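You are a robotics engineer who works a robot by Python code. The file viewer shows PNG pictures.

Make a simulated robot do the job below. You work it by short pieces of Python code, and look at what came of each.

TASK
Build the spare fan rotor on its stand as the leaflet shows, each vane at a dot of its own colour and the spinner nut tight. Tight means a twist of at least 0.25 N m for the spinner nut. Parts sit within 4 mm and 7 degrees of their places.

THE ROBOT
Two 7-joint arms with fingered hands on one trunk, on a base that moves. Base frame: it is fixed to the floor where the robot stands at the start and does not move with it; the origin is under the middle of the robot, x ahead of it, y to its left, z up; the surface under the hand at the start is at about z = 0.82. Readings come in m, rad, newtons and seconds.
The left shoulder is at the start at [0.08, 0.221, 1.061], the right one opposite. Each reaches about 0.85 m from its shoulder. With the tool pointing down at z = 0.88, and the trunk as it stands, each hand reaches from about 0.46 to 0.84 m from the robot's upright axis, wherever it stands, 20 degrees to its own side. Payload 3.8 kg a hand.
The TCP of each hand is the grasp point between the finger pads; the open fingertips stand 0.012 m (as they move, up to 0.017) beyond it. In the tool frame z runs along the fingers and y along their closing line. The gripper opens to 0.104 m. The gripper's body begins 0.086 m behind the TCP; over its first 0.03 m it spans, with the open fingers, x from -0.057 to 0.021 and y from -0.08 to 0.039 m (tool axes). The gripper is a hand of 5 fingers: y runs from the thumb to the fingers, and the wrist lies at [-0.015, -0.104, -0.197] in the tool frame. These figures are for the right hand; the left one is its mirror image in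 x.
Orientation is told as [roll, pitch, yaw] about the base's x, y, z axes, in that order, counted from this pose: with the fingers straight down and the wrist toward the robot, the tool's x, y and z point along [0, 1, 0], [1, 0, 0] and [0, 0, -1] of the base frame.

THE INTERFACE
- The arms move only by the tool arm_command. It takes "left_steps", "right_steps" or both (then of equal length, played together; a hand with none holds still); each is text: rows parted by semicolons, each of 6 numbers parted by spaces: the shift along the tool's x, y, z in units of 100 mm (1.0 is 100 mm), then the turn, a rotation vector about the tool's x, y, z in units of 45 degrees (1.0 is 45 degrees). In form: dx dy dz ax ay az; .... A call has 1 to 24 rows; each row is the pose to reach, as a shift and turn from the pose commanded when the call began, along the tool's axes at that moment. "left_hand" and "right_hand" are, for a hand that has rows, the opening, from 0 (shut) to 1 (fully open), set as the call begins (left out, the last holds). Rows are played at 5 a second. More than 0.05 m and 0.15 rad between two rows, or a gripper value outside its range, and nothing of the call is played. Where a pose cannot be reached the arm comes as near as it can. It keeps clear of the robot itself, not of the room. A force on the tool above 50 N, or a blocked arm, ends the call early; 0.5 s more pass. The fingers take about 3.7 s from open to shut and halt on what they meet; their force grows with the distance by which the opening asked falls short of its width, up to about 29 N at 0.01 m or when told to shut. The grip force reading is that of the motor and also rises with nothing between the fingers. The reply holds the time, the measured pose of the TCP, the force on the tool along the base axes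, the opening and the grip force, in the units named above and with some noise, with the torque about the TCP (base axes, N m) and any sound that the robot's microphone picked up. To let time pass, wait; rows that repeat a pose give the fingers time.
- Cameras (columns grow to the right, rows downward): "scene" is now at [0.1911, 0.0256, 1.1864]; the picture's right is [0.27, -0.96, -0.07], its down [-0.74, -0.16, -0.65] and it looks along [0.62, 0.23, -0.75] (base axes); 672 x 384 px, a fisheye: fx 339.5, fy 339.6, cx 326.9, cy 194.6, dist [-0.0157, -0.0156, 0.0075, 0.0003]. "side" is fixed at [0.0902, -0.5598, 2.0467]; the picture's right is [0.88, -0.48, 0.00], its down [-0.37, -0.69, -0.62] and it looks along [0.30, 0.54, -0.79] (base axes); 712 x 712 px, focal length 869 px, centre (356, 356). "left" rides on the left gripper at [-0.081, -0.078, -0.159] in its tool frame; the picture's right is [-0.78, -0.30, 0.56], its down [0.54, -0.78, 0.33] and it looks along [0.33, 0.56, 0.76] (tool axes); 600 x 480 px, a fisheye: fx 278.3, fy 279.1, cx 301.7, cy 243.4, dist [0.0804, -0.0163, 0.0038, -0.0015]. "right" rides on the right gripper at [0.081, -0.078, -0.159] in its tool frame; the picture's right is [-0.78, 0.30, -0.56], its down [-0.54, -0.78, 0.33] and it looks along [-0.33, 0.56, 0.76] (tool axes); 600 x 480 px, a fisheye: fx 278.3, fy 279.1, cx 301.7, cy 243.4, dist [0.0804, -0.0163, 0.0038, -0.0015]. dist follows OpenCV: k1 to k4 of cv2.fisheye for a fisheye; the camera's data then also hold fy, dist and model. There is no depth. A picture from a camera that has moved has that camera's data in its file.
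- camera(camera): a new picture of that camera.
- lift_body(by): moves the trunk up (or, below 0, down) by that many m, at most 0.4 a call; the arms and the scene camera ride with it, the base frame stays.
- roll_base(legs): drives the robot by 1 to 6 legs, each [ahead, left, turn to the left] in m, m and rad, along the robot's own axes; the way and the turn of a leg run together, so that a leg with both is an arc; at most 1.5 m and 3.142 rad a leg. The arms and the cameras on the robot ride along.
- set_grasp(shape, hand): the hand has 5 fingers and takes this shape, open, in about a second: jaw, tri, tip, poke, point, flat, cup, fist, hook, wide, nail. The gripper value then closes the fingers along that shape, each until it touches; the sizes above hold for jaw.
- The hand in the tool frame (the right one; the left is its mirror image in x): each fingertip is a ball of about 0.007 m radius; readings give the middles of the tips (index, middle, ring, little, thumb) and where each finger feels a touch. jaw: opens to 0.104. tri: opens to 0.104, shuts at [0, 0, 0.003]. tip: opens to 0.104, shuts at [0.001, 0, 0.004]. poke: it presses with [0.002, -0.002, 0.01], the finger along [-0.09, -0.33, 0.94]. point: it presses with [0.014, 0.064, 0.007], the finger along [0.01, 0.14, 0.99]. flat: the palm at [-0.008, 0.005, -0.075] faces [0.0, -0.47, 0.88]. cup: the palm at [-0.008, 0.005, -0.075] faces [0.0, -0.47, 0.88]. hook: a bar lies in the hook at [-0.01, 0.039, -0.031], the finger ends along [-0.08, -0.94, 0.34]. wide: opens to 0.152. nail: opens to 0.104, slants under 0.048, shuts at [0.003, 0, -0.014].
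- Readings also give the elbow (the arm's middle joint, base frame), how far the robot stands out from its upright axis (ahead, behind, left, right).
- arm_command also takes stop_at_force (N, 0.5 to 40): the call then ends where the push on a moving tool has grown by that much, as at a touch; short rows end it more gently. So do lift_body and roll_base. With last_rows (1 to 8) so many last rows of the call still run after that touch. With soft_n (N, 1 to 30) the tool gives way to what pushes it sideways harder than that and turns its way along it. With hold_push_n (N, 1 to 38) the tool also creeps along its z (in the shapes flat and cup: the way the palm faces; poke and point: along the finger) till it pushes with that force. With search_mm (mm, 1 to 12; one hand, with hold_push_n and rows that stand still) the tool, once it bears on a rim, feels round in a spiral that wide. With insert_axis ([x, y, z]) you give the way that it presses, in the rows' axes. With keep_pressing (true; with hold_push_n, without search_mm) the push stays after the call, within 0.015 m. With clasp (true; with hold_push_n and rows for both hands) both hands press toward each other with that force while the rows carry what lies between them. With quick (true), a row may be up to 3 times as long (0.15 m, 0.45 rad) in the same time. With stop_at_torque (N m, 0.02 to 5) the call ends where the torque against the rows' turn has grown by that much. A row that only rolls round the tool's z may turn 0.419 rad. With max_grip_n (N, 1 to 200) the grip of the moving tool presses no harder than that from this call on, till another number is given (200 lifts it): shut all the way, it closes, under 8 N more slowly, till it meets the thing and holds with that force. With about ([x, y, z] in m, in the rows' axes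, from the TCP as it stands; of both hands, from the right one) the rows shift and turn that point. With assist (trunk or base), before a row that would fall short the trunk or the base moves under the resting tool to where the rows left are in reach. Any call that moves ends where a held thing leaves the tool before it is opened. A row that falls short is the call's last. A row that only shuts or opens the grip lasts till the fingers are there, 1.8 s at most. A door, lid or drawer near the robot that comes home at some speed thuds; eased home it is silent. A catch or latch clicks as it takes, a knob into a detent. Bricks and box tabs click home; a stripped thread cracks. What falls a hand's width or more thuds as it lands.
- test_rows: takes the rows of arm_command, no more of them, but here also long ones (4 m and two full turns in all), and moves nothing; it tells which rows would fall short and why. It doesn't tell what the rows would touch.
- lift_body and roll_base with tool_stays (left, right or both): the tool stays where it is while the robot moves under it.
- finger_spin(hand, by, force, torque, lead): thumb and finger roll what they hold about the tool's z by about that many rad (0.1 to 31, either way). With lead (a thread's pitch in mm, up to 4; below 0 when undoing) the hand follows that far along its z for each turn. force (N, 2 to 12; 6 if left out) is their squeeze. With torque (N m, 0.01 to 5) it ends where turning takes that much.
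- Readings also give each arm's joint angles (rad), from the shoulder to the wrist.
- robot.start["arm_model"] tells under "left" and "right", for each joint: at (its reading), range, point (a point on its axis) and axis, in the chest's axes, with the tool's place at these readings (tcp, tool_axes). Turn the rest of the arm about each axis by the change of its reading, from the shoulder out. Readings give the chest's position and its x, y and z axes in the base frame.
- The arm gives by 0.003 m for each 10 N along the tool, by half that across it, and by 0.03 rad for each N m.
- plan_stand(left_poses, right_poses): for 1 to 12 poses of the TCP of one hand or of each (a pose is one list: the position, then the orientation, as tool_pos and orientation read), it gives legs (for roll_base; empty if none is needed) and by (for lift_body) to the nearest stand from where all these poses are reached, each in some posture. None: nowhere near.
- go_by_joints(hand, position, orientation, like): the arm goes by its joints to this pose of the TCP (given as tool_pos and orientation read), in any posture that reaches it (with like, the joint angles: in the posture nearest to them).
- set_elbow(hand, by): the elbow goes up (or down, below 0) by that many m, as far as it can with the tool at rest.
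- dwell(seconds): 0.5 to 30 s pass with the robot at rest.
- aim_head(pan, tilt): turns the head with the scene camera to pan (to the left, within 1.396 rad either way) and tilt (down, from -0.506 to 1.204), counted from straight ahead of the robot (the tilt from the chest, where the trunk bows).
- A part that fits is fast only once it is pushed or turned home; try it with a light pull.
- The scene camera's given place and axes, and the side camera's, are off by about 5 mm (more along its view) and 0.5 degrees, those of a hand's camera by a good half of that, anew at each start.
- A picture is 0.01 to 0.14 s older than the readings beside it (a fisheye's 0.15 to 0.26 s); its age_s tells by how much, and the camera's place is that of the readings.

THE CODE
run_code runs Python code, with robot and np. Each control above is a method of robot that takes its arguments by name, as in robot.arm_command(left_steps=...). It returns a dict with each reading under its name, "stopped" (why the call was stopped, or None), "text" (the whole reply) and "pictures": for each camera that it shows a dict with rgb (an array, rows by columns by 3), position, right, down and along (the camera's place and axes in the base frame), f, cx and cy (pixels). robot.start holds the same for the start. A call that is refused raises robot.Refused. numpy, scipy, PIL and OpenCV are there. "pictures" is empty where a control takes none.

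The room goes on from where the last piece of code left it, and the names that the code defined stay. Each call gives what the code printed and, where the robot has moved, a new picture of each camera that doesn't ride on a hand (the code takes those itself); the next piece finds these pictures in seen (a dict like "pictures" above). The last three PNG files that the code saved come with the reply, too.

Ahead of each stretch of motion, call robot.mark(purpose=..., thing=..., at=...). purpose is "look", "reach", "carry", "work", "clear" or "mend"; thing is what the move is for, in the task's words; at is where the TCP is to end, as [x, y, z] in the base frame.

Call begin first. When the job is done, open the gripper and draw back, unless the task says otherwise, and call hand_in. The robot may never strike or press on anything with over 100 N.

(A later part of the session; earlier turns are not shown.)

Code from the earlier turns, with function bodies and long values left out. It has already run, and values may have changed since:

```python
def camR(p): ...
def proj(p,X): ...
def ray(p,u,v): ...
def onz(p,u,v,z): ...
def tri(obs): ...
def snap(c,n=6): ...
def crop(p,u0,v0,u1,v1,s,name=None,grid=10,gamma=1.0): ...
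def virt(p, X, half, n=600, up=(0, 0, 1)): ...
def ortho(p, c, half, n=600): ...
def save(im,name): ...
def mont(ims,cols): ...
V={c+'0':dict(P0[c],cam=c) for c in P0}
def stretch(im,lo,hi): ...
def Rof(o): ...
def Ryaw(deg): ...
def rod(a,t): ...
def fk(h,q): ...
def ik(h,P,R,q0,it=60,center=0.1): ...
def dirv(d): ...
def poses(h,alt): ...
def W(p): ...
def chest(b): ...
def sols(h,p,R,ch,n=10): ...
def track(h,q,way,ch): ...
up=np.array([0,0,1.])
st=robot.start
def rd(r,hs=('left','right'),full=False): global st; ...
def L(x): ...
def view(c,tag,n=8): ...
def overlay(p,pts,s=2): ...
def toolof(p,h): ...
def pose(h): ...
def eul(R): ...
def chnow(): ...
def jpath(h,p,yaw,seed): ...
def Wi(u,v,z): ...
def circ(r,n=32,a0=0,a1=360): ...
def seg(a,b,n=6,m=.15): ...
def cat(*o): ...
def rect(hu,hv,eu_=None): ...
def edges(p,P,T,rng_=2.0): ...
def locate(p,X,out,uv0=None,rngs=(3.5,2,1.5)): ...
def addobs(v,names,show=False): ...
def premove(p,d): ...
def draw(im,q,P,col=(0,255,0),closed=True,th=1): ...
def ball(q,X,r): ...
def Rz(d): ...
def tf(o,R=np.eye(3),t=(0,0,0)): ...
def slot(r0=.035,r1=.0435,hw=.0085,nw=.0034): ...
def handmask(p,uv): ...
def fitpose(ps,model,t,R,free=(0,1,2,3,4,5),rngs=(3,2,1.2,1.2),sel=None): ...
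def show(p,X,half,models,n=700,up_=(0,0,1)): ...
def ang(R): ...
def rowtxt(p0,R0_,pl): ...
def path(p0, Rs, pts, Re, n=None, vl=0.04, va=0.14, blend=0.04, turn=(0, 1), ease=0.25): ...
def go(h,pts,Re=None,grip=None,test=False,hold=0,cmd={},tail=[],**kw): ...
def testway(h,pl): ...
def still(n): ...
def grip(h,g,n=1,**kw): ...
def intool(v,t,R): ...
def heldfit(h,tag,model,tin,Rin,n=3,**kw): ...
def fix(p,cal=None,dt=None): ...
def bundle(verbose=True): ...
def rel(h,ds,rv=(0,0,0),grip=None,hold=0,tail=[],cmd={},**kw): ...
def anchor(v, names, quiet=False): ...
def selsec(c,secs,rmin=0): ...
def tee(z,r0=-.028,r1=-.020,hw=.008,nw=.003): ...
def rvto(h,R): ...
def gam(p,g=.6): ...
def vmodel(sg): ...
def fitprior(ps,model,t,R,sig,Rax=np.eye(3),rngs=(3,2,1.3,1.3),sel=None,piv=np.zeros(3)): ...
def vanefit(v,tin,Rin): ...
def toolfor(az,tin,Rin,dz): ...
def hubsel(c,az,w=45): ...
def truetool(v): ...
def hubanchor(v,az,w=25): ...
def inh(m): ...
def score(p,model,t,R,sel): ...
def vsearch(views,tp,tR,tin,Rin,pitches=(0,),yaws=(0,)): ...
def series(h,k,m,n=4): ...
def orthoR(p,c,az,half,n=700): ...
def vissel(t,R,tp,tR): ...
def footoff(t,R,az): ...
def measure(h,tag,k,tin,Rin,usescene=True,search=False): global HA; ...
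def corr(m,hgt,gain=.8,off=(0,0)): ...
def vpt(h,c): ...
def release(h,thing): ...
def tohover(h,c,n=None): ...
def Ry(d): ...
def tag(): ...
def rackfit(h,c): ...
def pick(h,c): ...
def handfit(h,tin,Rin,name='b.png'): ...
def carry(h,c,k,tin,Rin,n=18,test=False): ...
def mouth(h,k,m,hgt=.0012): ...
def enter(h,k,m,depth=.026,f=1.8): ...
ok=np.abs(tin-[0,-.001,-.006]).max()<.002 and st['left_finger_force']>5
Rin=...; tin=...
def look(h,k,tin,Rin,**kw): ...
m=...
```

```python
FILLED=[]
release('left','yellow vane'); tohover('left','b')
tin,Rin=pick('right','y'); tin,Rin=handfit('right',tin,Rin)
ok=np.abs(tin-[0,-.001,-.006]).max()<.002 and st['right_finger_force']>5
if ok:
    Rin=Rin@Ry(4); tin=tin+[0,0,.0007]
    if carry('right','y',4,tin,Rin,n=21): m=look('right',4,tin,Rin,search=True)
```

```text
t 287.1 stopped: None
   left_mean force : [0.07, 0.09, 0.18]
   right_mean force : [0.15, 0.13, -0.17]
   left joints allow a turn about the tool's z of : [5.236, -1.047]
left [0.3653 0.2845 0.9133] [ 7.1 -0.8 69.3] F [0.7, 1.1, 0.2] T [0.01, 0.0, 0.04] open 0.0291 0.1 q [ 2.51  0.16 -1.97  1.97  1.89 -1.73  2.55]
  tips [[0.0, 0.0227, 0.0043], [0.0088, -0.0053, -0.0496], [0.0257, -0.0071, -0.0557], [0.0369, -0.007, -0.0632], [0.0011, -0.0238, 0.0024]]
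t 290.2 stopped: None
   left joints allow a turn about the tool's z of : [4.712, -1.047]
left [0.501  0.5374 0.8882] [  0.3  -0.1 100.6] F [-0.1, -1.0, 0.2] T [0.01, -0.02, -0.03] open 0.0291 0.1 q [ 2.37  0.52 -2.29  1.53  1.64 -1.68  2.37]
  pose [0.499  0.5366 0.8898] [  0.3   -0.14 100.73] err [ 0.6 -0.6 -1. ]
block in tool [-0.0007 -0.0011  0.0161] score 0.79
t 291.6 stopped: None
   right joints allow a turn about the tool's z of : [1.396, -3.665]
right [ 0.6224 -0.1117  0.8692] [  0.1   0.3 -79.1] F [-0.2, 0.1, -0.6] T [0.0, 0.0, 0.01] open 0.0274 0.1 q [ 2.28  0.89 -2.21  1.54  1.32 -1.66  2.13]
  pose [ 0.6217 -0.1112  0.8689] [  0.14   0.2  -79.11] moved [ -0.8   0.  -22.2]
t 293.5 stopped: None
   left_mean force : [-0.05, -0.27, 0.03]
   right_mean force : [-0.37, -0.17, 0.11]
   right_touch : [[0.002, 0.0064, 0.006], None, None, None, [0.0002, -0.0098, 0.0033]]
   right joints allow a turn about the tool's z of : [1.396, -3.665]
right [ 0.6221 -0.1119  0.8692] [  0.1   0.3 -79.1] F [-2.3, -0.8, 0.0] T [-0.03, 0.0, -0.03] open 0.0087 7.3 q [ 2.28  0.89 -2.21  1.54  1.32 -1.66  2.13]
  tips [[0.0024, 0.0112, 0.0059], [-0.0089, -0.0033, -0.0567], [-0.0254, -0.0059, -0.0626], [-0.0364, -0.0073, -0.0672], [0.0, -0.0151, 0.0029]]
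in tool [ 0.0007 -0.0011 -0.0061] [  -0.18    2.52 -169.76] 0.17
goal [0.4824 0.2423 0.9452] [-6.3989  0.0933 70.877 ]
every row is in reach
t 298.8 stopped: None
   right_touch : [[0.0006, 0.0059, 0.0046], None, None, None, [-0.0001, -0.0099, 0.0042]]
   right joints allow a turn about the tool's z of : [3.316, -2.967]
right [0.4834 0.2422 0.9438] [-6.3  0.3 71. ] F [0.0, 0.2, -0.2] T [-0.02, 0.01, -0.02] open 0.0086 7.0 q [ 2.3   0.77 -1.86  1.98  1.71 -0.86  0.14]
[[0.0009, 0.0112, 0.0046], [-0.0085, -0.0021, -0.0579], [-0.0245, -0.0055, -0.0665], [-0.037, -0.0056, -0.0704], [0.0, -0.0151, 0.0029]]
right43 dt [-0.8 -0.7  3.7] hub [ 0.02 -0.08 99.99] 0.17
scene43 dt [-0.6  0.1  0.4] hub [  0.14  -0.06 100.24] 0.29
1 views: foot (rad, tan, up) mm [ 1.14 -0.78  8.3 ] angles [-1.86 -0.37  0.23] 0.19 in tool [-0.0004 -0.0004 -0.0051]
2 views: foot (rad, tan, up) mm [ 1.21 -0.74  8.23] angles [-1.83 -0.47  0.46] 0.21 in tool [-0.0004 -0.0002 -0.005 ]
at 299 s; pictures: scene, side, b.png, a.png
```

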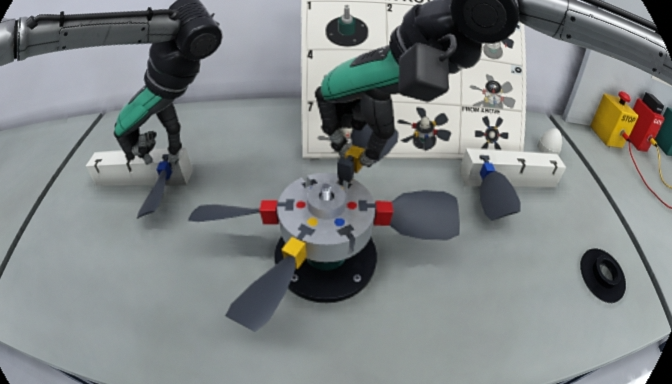

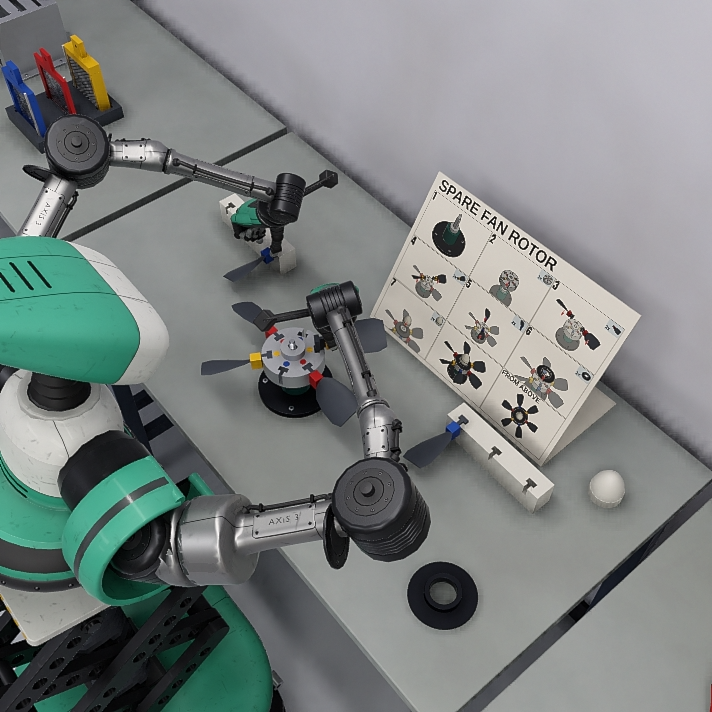

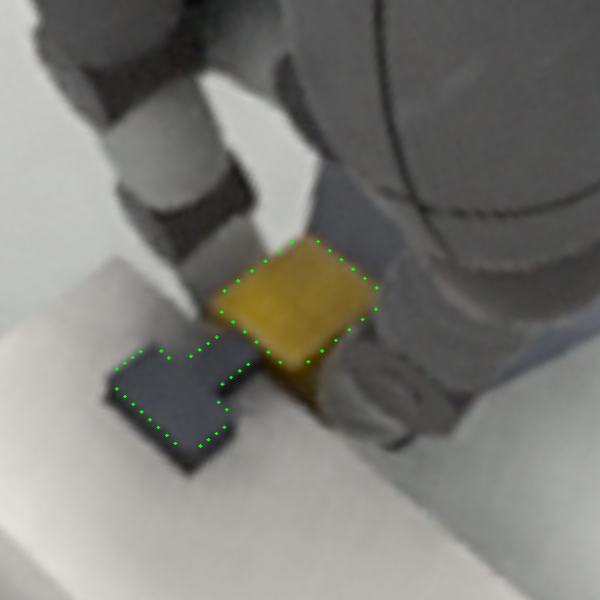

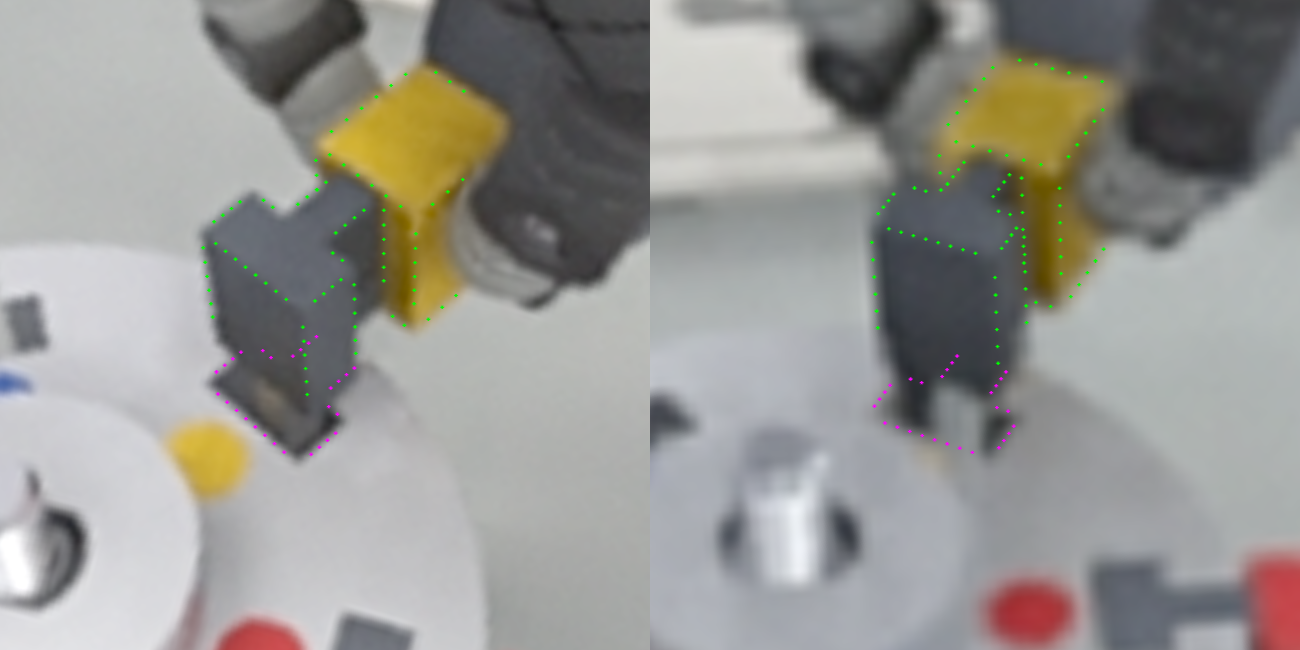

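```python
m=mouth('right',4,m)
if np.abs(footoff(m[0],m[1],m[4])[:2]).max()<.0013: m=enter('right',4,m)
```

```text
t 299.7 stopped: None
   right_touch : [[0.0015, 0.006, 0.0042], None, None, None, [0.0002, -0.0101, 0.003]]
   right joints allow a turn about the tool's z of : [3.316, -2.967]
right [0.4821 0.2419 0.936 ] [-6.  -1.3 70.8] F [0.1, -0.1, 0.5] T [-0.01, 0.05, 0.0] open 0.0086 6.9 q [ 2.3   0.78 -1.89  2.    1.69 -0.81  0.15]
  pose [0.4822 0.2413 0.9372] [-5.92 -1.34 70.78] moved [-0.6 -0.8 -7. ]
right44 dt [-0.9 -0.8  2. ] hub [  0.07  -0.3  100.17] 0.17
scene44 dt [-0.8 -0.4  0.4] hub [  0.11  -0.04 100.17] 0.21
1 views: foot (rad, tan, up) mm [ 0.22 -0.72  0.72] angles [ 0.16  2.63 -1.03] 0.19 in tool [-0.0008 -0.0002 -0.0049]
2 views: foot (rad, tan, up) mm [ 0.13 -0.92  0.94] angles [ 0.15  2.61 -0.62] 0.21 in tool [-0.0007 -0.0003 -0.0052]
t 303.1 stopped: stopped in row 14 (right hand): the force on the tool changed by as much as was asked; the commanded pose now lies on the row's line, as far along as the tool got
   right_touch : [[0.001, 0.0057, 0.0035], None, None, None, [-0.0005, -0.0101, 0.003]]
   right joints allow a turn about the tool's z of : [2.793, -2.967]
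   stopped in row 14 (right hand) : the force on the tool changed by as much as was asked; the commanded pose now lies on the row's line, as far along as the tool got
right [0.4825 0.2424 0.9143] [-5.9 -1.3 70.8] F [0.0, -0.9, -0.6] T [-0.01, -0.01, -0.02] open 0.0086 7.0 q [ 2.26  0.78 -1.91  2.01  1.63 -0.78  0.18]
right45 dt [-0.4 -0.8  1.1] hub [  0.02  -0.13 100.21] 0.17
scene45 dt [-0.6 -0.1  0.4] hub [  0.11   0.05 100.21] 0.3
1 views: foot (rad, tan, up) mm [  0.06   0.74 -22.84] angles [ 0.2   1.92 -1.12] 0.12 in tool [-0.0009 -0.0002 -0.005 ]
2 views: foot (rad, tan, up) mm [  0.02   0.62 -22.74] angles [ 0.08  1.85 -1.54] 0.28 in tool [-0.0008 -0.0005 -0.0051]
at 303 s; pictures: scene, side, a.png
```

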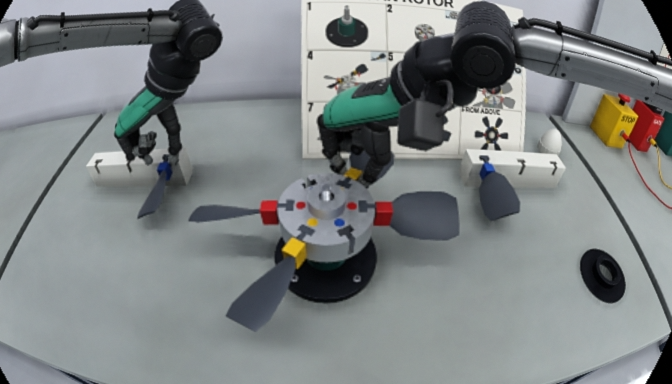

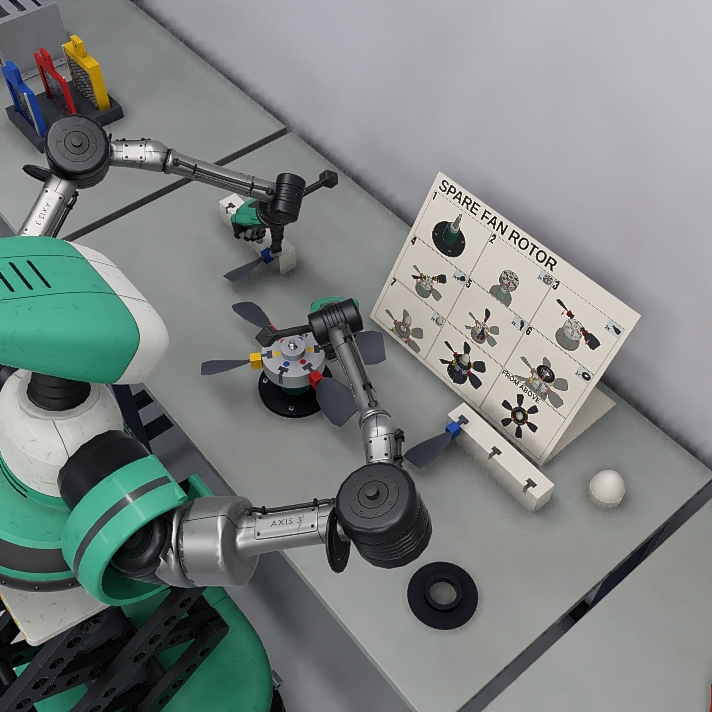

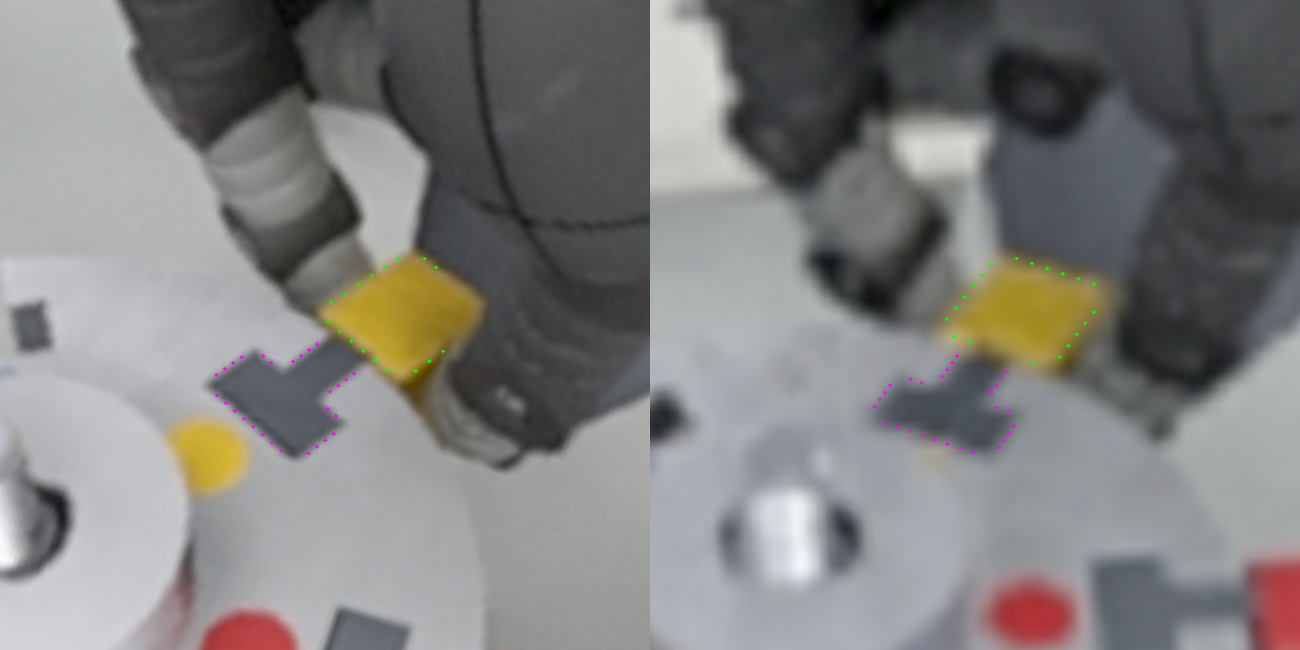

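```python
release('right','yellow vane'); tohover('right','b')
tin,Rin=pick('left','b'); tin,Rin=handfit('left',tin,Rin)
ok=np.abs(tin-[0,-.001,-.006]).max()<.002 and st['left_finger_force']>5
if ok:
    Rin=Rin@Ry(4); tin=tin+[0,0,.0007]
    if carry('left','b',-1,tin,Rin,n=21): m=look('left',-1,tin,Rin,search=True)
```

```text
t 304.8 stopped: None
   left_mean force : [-0.12, 0.07, 0.01]
   right_mean force : [0.06, 0.1, 0.06]
   right joints allow a turn about the tool's z of : [2.793, -2.967]
right [0.4826 0.2424 0.9143] [-6.  -1.3 70.8] F [-0.4, 0.6, -0.6] T [0.01, -0.01, -0.02] open 0.0303 0.0 q [ 2.26  0.78 -1.91  2.01  1.63 -0.78  0.18]
  tips [[-0.0007, 0.0214, 0.004], [-0.0092, -0.0042, -0.0475], [-0.0253, -0.0063, -0.0563], [-0.0359, -0.0091, -0.0621], [-0.0004, -0.0233, 0.003]]
t 310.1 stopped: None
   right joints allow a turn about the tool's z of : [1.047, -4.712]
right [0.5953 0.0359 0.8911] [  0.    0.1 -78.9] F [0.8, 0.0, 0.2] T [0.02, 0.0, 0.02] open 0.0303 0.0 q [ 2.32  0.55 -2.19  1.54  1.57 -1.74  2.38]
  pose [0.5945 0.0365 0.8905] [  0.09  -0.   -78.89] err [ 0.1  0.  -0.5]
block in tool [0.0006 0.0003 0.0146] score 0.75
t 311.4 stopped: None
   left joints allow a turn about the tool's z of : [4.887, -1.047]
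left [0.4977 0.5376 0.8686] [ -0.1  -0.1 100.8] F [-0.5, 1.0, 0.4] T [0.05, 0.01, 0.01] open 0.0291 0.0 q [ 2.33  0.53 -2.27  1.55  1.6  -1.66  2.4 ]
  pose [0.4987 0.5375 0.8688] [ -0.15  -0.18 100.76] moved [ -1.6   1.1 -20.6]
t 313.3 stopped: None
   left_mean force : [-0.23, 0.24, 0.17]
   left_touch : [[-0.0005, 0.0058, 0.004], None, None, None, [0.0, -0.0106, 0.0027]]
   right_mean force : [0.05, -0.17, -0.2]
   left joints allow a turn about the tool's z of : [4.887, -1.047]
left [0.498  0.5379 0.8686] [ -0.2  -0.1 100.8] F [-0.4, 1.0, 0.5] T [0.01, 0.0, 0.01] open 0.0116 6.7 q [ 2.33  0.53 -2.28  1.55  1.59 -1.66  2.4 ]
  tips [[-0.0014, 0.0103, 0.0042], [0.0082, -0.0048, -0.0547], [0.0251, -0.0068, -0.0632], [0.036, -0.0072, -0.0678], [0.0008, -0.0154, 0.0032]]
in tool [ 0.0001 -0.0016 -0.0059] [   0.03    3.06 -168.85] 0.19
goal [0.4711 0.3022 0.9453] [  6.841   -0.1286 -50.2491]
every row is in reach
t 318.6 stopped: None
   left_touch : [[-0.001, 0.0059, 0.0042], None, None, None, [0.0, -0.0105, 0.003]]
   left joints allow a turn about the tool's z of : [2.967, -3.316]
left [0.4707 0.3017 0.945 ] [  6.6  -0.3 -50.2] F [-0.2, -0.4, -1.2] T [-0.01, -0.04, -0.02] open 0.0116 6.9 q [ 2.31  0.78 -1.88  1.99  1.73 -0.84  0.11]
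[[-0.0014, 0.0103, 0.0042], [0.0078, -0.0031, -0.0575], [0.0251, -0.005, -0.0649], [0.0374, -0.0048, -0.0704], [0.0005, -0.0165, 0.0035]]
left48 dt [1.1 1.2 2.8] hub [ -0.01   0.02 100.19] 0.08
scene48 dt [-0.6 -0.2  0.4] hub [  0.16  -0.02 100.22] 0.21
1 views: foot (rad, tan, up) mm [0.4  1.66 9.82] angles [ 0.68  0.59 -0.31] 0.18 in tool [ 0.0007 -0.0015 -0.0052]
2 views: foot (rad, tan, up) mm [0.77 1.18 9.15] angles [0.11 0.41 0.01] 0.28 in tool [ 0.0009 -0.0013 -0.0045]
at 319 s; pictures: scene, side, b.png, a.png
```

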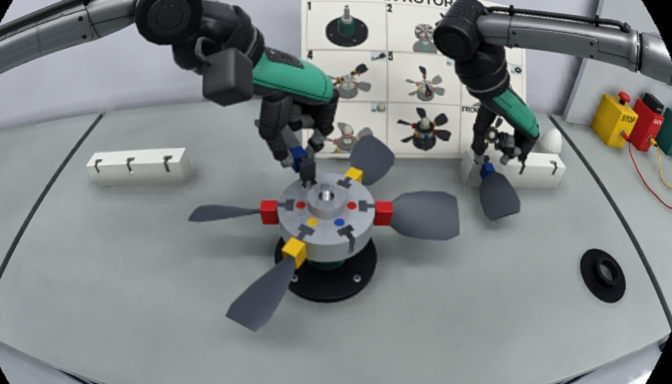

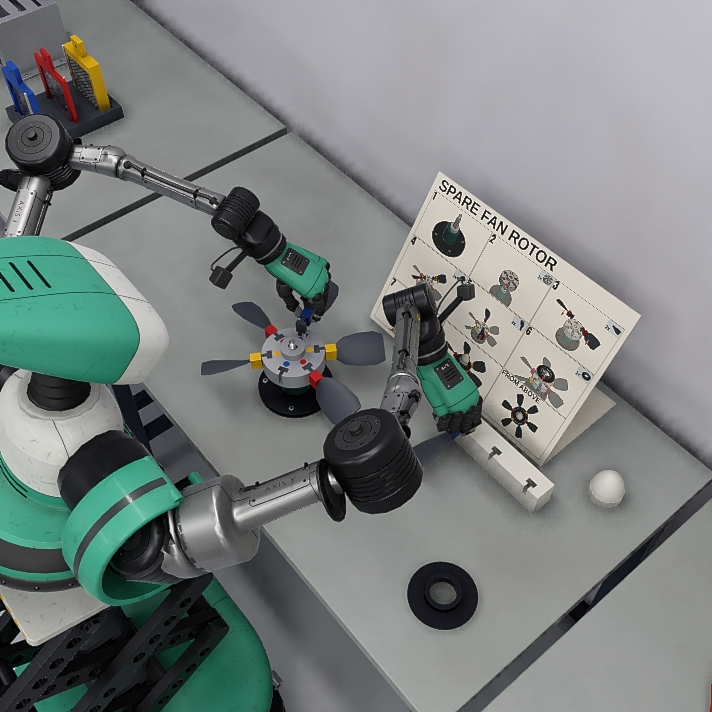

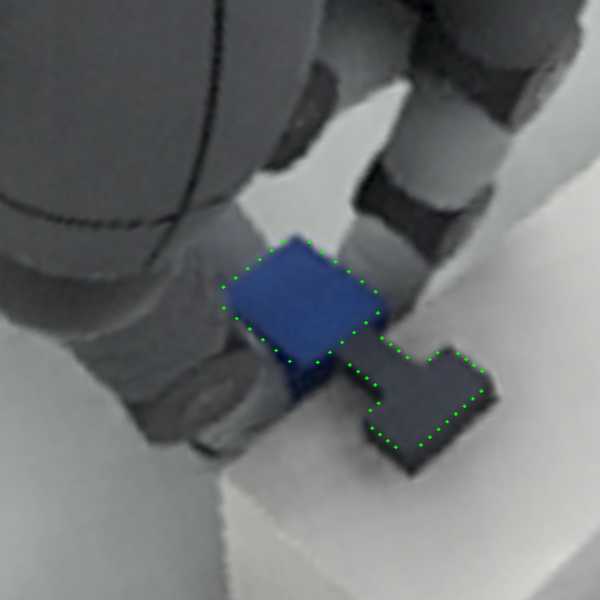

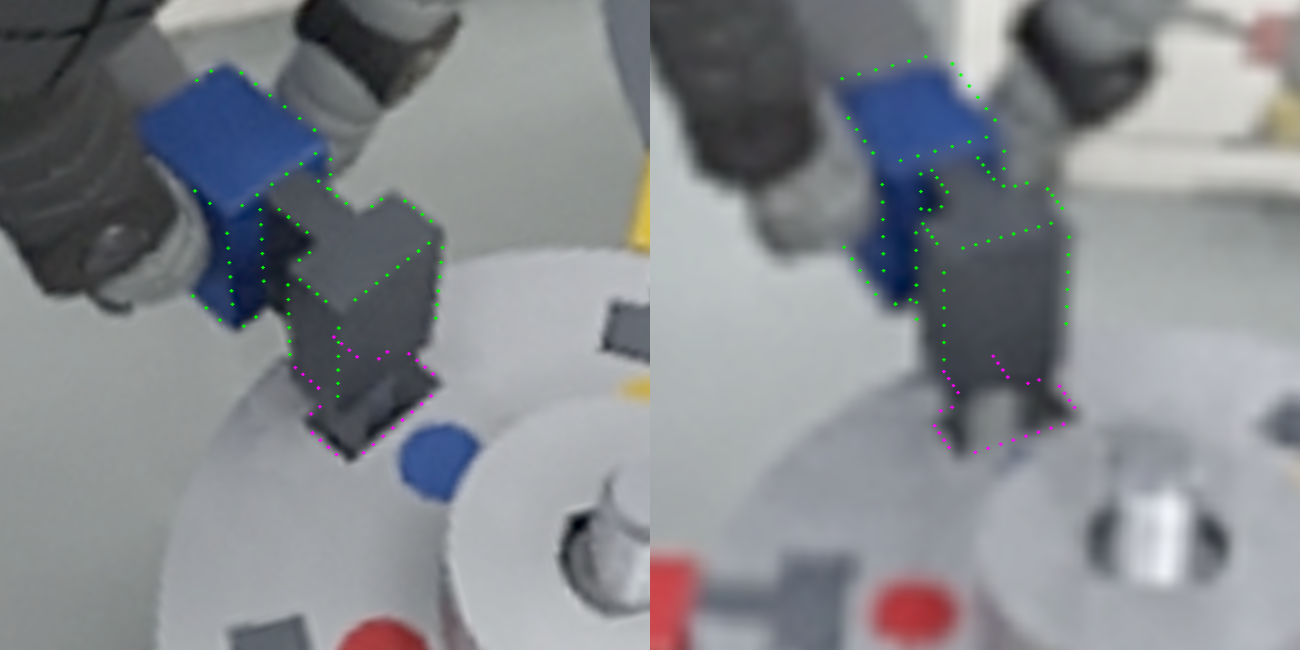

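```python
USE=[True]
def look(h,k,tin,Rin,**kw):
    g=tag(); view(h,g,1); view('scene',g,1); return measure(h,g,k,tin,Rin,usescene=USE[0],**kw)
m=measure('left','48',-1,*inh(m))
m=mouth('left',-1,m)
if np.abs(footoff(m[0],m[1],m[4])[:2]).max()<.0013: m=enter('left',-1,m)
```

```text
left48 dt [1.1 1.2 2.8] hub [ -0.02   0.02 100.2 ] 0.08
scene48 dt [-0.6 -0.2  0.4] hub [  0.16  -0.02 100.22] 0.21
1 views: foot (rad, tan, up) mm [0.42 1.64 9.81] angles [ 0.67  0.57 -0.26] 0.18 in tool [ 0.0007 -0.0015 -0.0052]
2 views: foot (rad, tan, up) mm [0.78 1.17 9.15] angles [0.12 0.43 0.03] 0.28 in tool [ 0.0009 -0.0014 -0.0045]
t 319.7 stopped: None
   left_touch : [[-0.0015, 0.0056, 0.0038], None, None, None, [0.0001, -0.0094, 0.0025]]
   left joints allow a turn about the tool's z of : [2.967, -3.316]
left [0.4714 0.3007 0.9382] [  7.   -0.5 -50.3] F [0.4, -0.1, 0.2] T [0.0, 0.0, 0.04] open 0.0116 6.9 q [ 2.3   0.78 -1.89  2.    1.7  -0.83  0.13]
  pose [0.4714 0.3008 0.939 ] [  6.98  -0.58 -50.28] moved [ 2.2 -1.3 -7. ]
left49 dt [-0.8  1.3  2. ] hub [ -0.06  -0.02 100.12] 0.08
scene49 dt [-0.7 -0.1  0.5] hub [  0.17  -0.04 100.18] 0.29
1 views: foot (rad, tan, up) mm [0.36 0.31 1.25] angles [ 0.49 -0.06 -0.27] 0.18 in tool [ 0.0009 -0.0013 -0.0047]
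2 views: foot (rad, tan, up) mm [ 0.83 -0.27  0.47] angles [-0.07 -0.47  0.23] 0.23 in tool [ 0.0011 -0.0011 -0.0041]
t 323.2 stopped: stopped in row 14 (left hand): the force on the tool changed by as much as was asked; the commanded pose now lies on the row's line, as far along as the tool got
   left_touch : [[-0.0011, 0.0061, 0.0042], None, None, None, [0.0, -0.0102, 0.0031]]
   left joints allow a turn about the tool's z of : [2.967, -2.793]
   stopped in row 14 (left hand) : the force on the tool changed by as much as was asked; the commanded pose now lies on the row's line, as far along as the tool got
left [0.4707 0.3007 0.9139] [  7.   -0.5 -50.3] F [1.8, 0.1, -0.3] T [-0.03, 0.01, -0.01] open 0.0116 7.1 q [ 2.26  0.78 -1.91  2.02  1.63 -0.79  0.16]
left50 dt [-2.3  0.3  1.7] hub [ -0.04  -0.02 100.24] 0.07
scene50 dt [-0.7 -0.2  0.4] hub [  0.2   -0.02 100.29] 0.28
1 views: foot (rad, tan, up) mm [ -0.06  -0.69 -23.48] angles [0.13 0.64 1.78] 0.16 in tool [ 0.0016 -0.0008 -0.0041]
2 views: foot (rad, tan, up) mm [ -0.14  -0.36 -23.68] angles [-0.87  0.21  0.9 ] 0.21 in tool [ 0.0013 -0.0011 -0.0041]
at 323 s; pictures: scene, side, a.png
```

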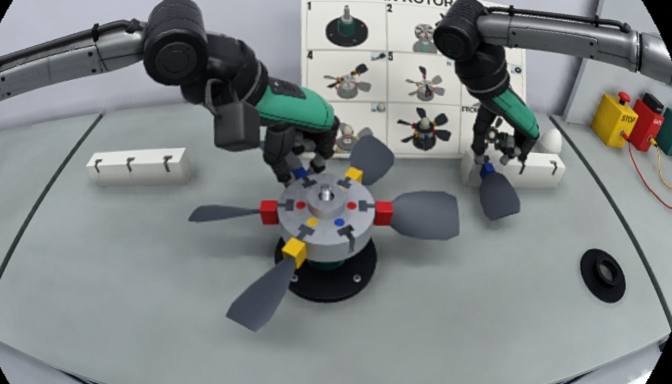

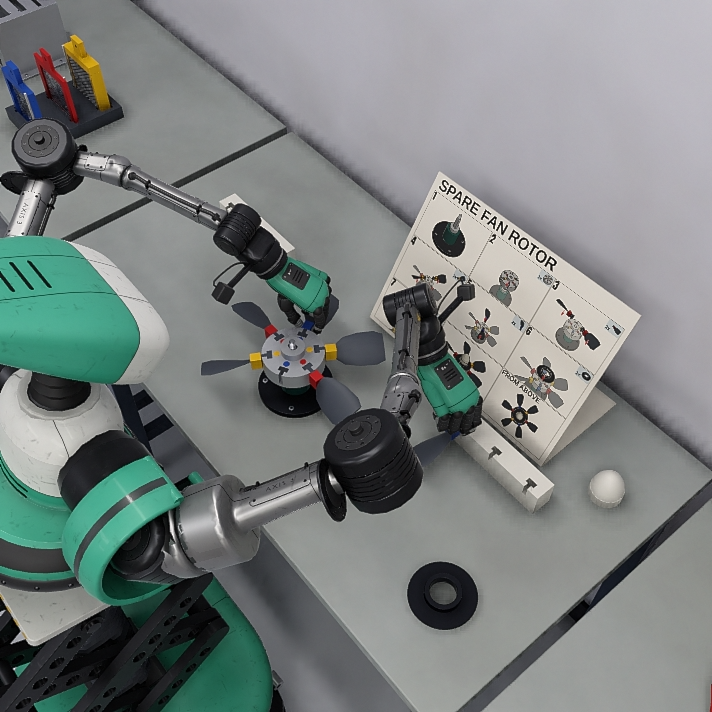

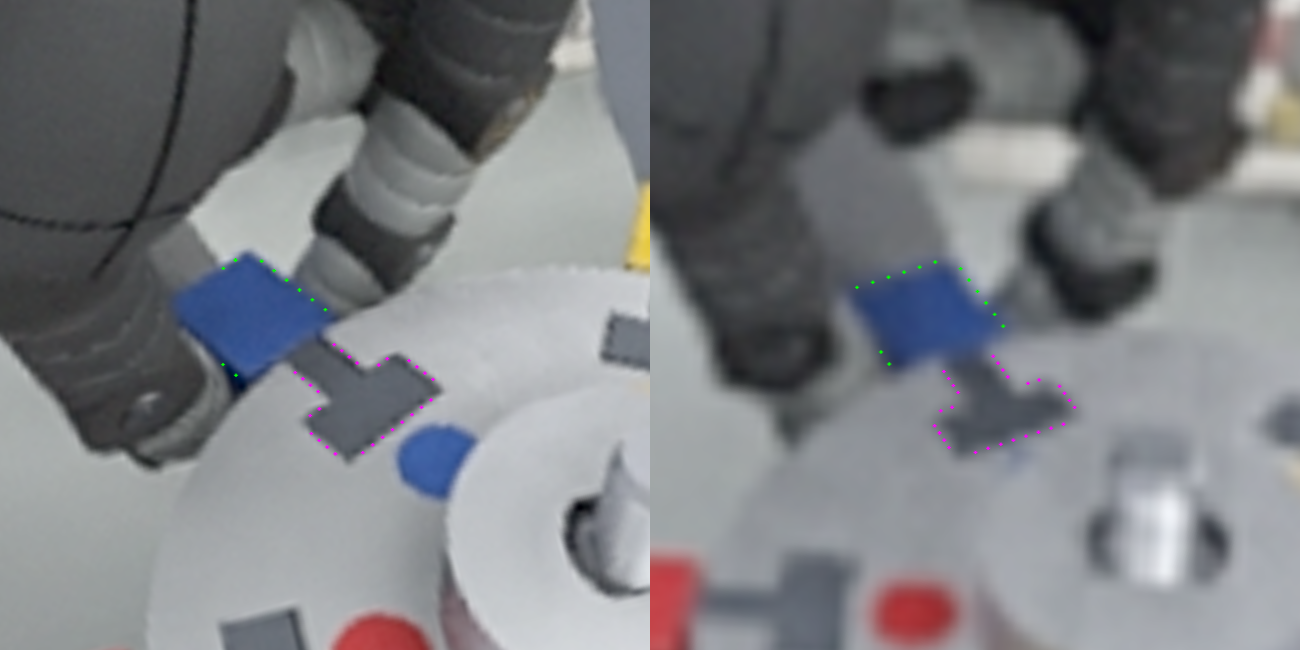

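```python
park=Wi(.03,.31,1.0)
p0,_=pose('left'); robot.mark(purpose='clear',thing='blue vane',at=L(park))
grip('left',.29,1); assert st['left_opening']>.022
go('left',[np.r_[p0[:2],.995],park],Ryaw(-30),blend=.035,turn=(.15,1))
tin,Rin=pick('right','b'); tin,Rin=handfit('right',tin,Rin)
ok=np.abs(tin-[0,-.001,-.006]).max()<.002 and st['right_finger_force']>5
if ok:
    Rin=Rin@Ry(4); tin=tin+[0,0,.0007]; USE[0]=False
    if carry('right','b',2,tin,Rin,n=18): m=look('right',2,tin,Rin,search=True)
```

```text
t 324.9 stopped: None
   left_mean force : [0.24, -0.07, -0.11]
   right_mean force : [-0.13, -0.04, 0.04]
   left joints allow a turn about the tool's z of : [2.967, -2.793]
left [0.4705 0.3006 0.9138] [  7.   -0.5 -50.3] F [0.2, 0.2, 0.4] T [0.0, 0.01, -0.03] open 0.028 0.1 q [ 2.26  0.78 -1.91  2.02  1.63 -0.79  0.16]
  tips [[-0.0004, 0.0217, 0.005], [0.0092, -0.0027, -0.0492], [0.0254, -0.0066, -0.0571], [0.0358, -0.0082, -0.0626], [0.0012, -0.0231, 0.0033]]
t 327.8 stopped: None
   left joints allow a turn about the tool's z of : [2.269, -3.142]
left [0.3918 0.5726 1.001 ] [  0.2   0.1 -30.2] F [-0.1, -0.3, -0.3] T [-0.02, 0.0, 0.0] open 0.028 0.0 q [ 2.39  1.5  -1.76  1.96  1.9  -1.28 -0.22]
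  pose [0.3914 0.5716 1.0013] [  0.22   0.03 -30.16] err [-1.2 -1.3  1.3]
block in tool [-0.0003  0.0004  0.0157] score 0.81
t 329.2 stopped: None
   right joints allow a turn about the tool's z of : [1.047, -4.887]
right [0.5955 0.0336 0.869 ] [  0.    0.1 -78.9] F [0.1, 1.0, -0.4] T [-0.01, -0.02, -0.03] open 0.0303 0.0 q [ 2.27  0.55 -2.2   1.54  1.55 -1.71  2.4 ]
  pose [0.5953 0.036  0.8688] [  0.06   0.03 -78.87] moved [  0.8  -0.5 -21.9]
t 331.3 stopped: None
   left_mean force : [0.05, -0.06, 0.04]
   right_mean force : [-0.23, 0.72, 0.08]
   right_touch : [[0.0004, 0.0072, 0.0047], None, None, None, [0.0, -0.0094, 0.0031]]
   right joints allow a turn about the tool's z of : [1.047, -4.887]
right [0.5953 0.0341 0.8693] [  0.    0.1 -78.9] F [-1.1, 1.2, 0.5] T [0.01, -0.03, 0.0] open 0.0092 6.8 q [ 2.27  0.55 -2.2   1.54  1.55 -1.71  2.4 ]
  tips [[0.0014, 0.0122, 0.0043], [-0.0075, -0.0028, -0.0554], [-0.0245, -0.0072, -0.0633], [-0.0353, -0.0074, -0.0676], [0.0001, -0.0144, 0.003]]
in tool [ 0.0005 -0.0004 -0.006 ] [  -0.07    2.54 -168.56] 0.18
goal [0.3739 0.2215 0.9452] [ -6.48    -0.0859 -50.0795]
every row is in reach
t 336.0 stopped: None
   right_touch : [[0.0007, 0.008, 0.0041], None, None, None, [0.0008, -0.009, 0.0032]]
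   right joints allow a turn about the tool's z of : [1.047, -5.236]
right [0.3756 0.2215 0.9451] [ -6.6  -0.2 -50.4] F [0.3, 0.6, 0.0] T [0.06, 0.01, -0.01] open 0.0093 7.3 q [ 2.58  0.16 -1.95  1.92  1.98 -1.77  2.53]
[[0.0014, 0.0122, 0.0043], [-0.0081, -0.0022, -0.0585], [-0.0251, -0.0035, -0.0657], [-0.0374, -0.0049, -0.07], [0.0001, -0.0144, 0.003]]
right53 dt [0.2 1.  2.5] hub [ -0.07   0.04 100.3 ] 0.17
scene53 dt [-0.4  0.3  0.2] hub [  0.09   0.06 100.21] 0.3
1 views: foot (rad, tan, up) mm [0.47 0.08 8.85] angles [-1.13 -0.17 -1.14] 0.18 in tool [-0.0002  0.0003 -0.0049]
2 views: foot (rad, tan, up) mm [0.38 0.05 8.91] angles [-0.94  0.19 -0.77] 0.2 in tool [-0.0002  0.0003 -0.0048]
at 336 s; pictures: scene, side, b.png, a.png
```

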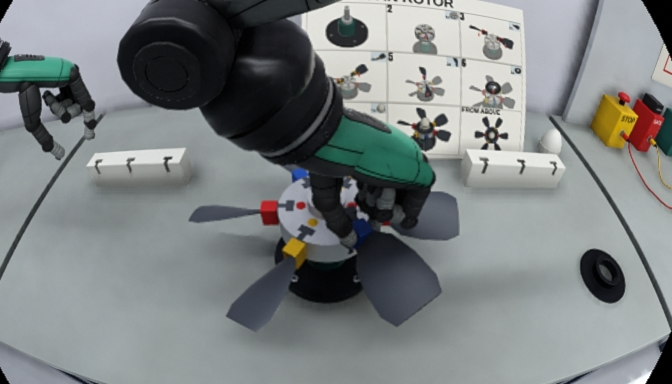

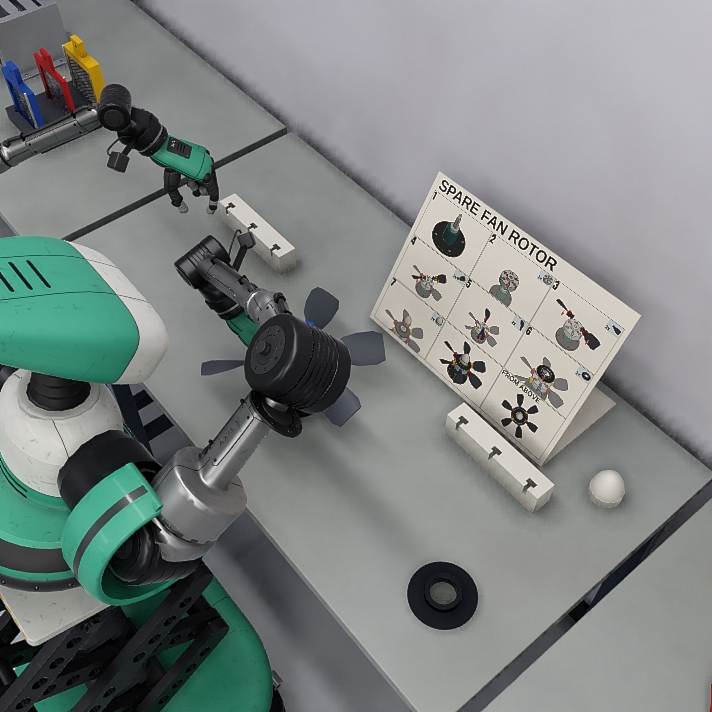

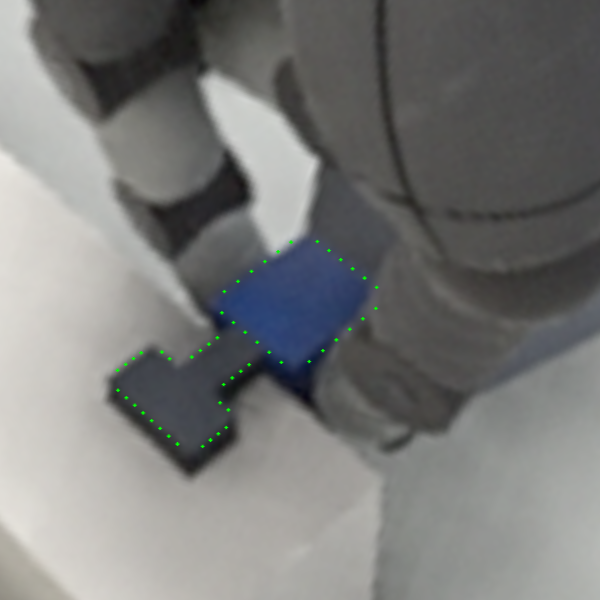

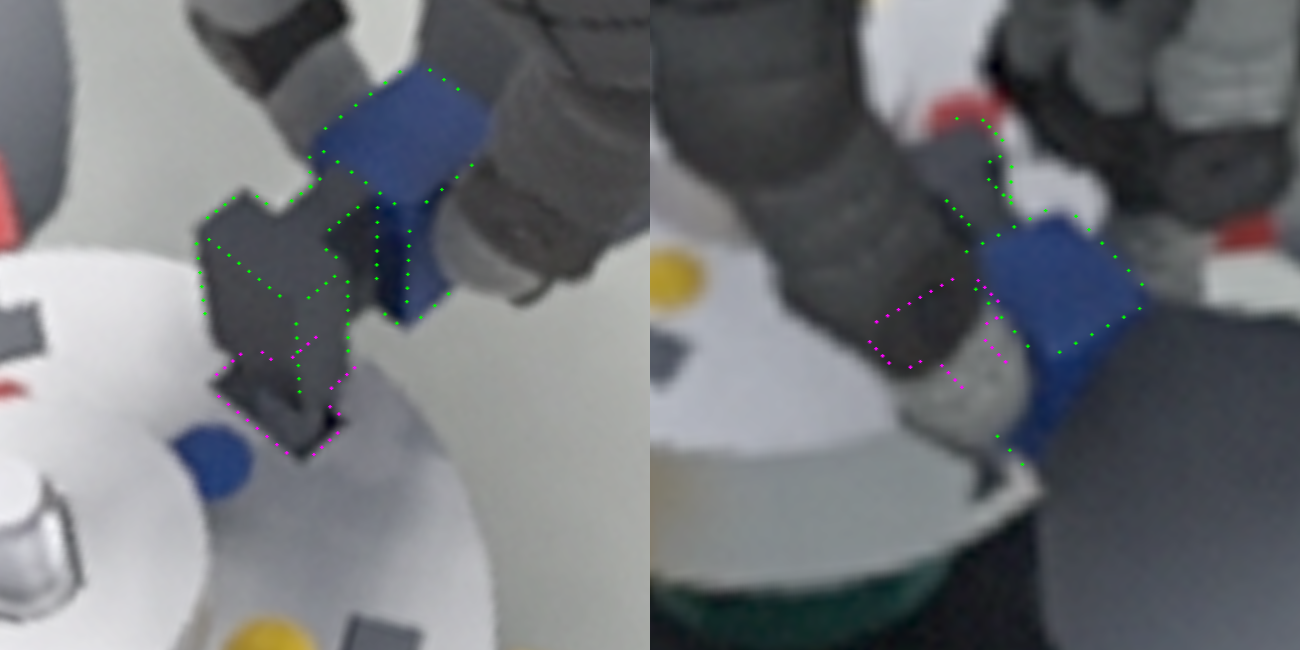

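```python
m=mouth('right',2,m)
if np.abs(footoff(m[0],m[1],m[4])[:2]).max()<.0013: m=enter('right',2,m)
view('side','60',4); view('scene','60',4); pd=fix(V['side60']); ps=anchor('scene60',['LRB','LRF','RLB','RLF','RRF','RRB'])
TZ=.8222
def ring(r,z,n=40): return tf(circ(r,n),t=[0,0,z])
dc,_=tri([(pd,442.5,595.3),(ps,603.3,275)]); print(dc)
def discm(ro=.052,zo=.003,rc=.027,ri=.0205,zc=.014): return cat(ring(ro,zo),ring(rc,zc),ring(ri,zc))
dc,_,e=fitprior([pd,ps,fix(V['scene0'])],ring(.052,.0015),[*dc[:2],TZ],np.eye(3),np.array([.01,.01,.001,1e-4,1e-4,1e-4])); print(dc,e)
save(mont([show(gam(q,.45),dc,.065,[tf(discm(),t=dc),tf(ring(.027,.003),t=dc)],700) for q in (pd,ps,fix(V['scene0']),fix(V['right1']))],2),'b.png')
sc_=np.array([0.7615,-0.1585,TZ])
def spm(r=.028): return cat(ring(r,0),ring(r,.018),seg([0,0,0],[0,0,.07],8,0))
save(mont([show(q,sc_+.025*up,.045,[tf(spm(),t=sc_)],700) for q in (pd,fix(V['right25']),fix(V['right2']),fix(V['left7']))],2),'c.png')
```

```text
t 337.3 stopped: None
   right_touch : [[0.0011, 0.0083, 0.0037], None, None, None, [0.0014, -0.0079, 0.0035]]
   right joints allow a turn about the tool's z of : [1.047, -5.236]
right [0.3757 0.2204 0.9391] [ -6.5  -0.9 -49. ] F [0.5, 0.1, -1.2] T [0.02, -0.01, 0.01] open 0.0093 6.9 q [ 2.57  0.14 -1.96  1.94  1.96 -1.75  2.54]
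  pose [0.3739 0.222  0.9388] [ -6.5   -0.85 -49.12] moved [ 0.4  0.9 -7.2]
right54 dt [0.4 0.3 0.7] hub [ -0.04   0.02 100.61] 0.08
scene54 dt [-0.5  0.2  0.2] hub [  0.14   0.08 100.29] 0.3
1 views: foot (rad, tan, up) mm [-0.04 -0.26 -0.31] angles [-0.72 -0.12 -0.19] 0.18 in tool [-0.0002  0.0004 -0.0047]
2 views: foot (rad, tan, up) mm [-0.2  -0.26 -0.17] angles [-0.19  0.21 -0.14] 0.27 in tool [-0.0002  0.0002 -0.0047]
t 340.8 stopped: stopped in row 14 (right hand): the force on the tool changed by as much as was asked; the commanded pose now lies on the row's line, as far along as the tool got
   right_touch : [[0.0012, 0.0066, 0.0042], None, None, None, [0.0007, -0.0085, 0.0031]]
   right joints allow a turn about the tool's z of : [1.047, -5.411]
   stopped in row 14 (right hand) : the force on the tool changed by as much as was asked; the commanded pose now lies on the row's line, as far along as the tool got
right [0.3763 0.2202 0.9151] [ -6.5  -0.9 -49.2] F [-0.1, -0.1, 0.0] T [0.01, -0.01, 0.04] open 0.0106 7.0 q [ 2.55  0.12 -2.    1.95  1.94 -1.7   2.57]
right55 dt [0.5 0.6 1.1] hub [ -0.16   0.04 100.33] 0.08
scene55 dt [ 0.2  1.  -0. ] hub [-0.03 -0.05 98.91] 0.22
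1 views: foot (rad, tan, up) mm [  0.11   0.51 -23.03] angles [-0.67  0.46 -2.14] 0.22 in tool [-0.0008 -0.     -0.0048]
2 views: foot (rad, tan, up) mm [ -1.03  -0.02 -21.93] angles [ 0.17  1.89 -1.08] 0.34 in tool [-0.0002 -0.0004 -0.0053]
scene60 dt [-0.1  0.2  0.2  0.1 -0.  -0.1] ['RLB', 'RLF', 'RRF', 'RRB'] max 0.33
[ 0.4433 -0.1796  0.823 ]
[ 0.4432 -0.1788  0.8236] 0.19366618056316626
at 341 s; pictures: scene, side, a.png, b.png, c.png
```

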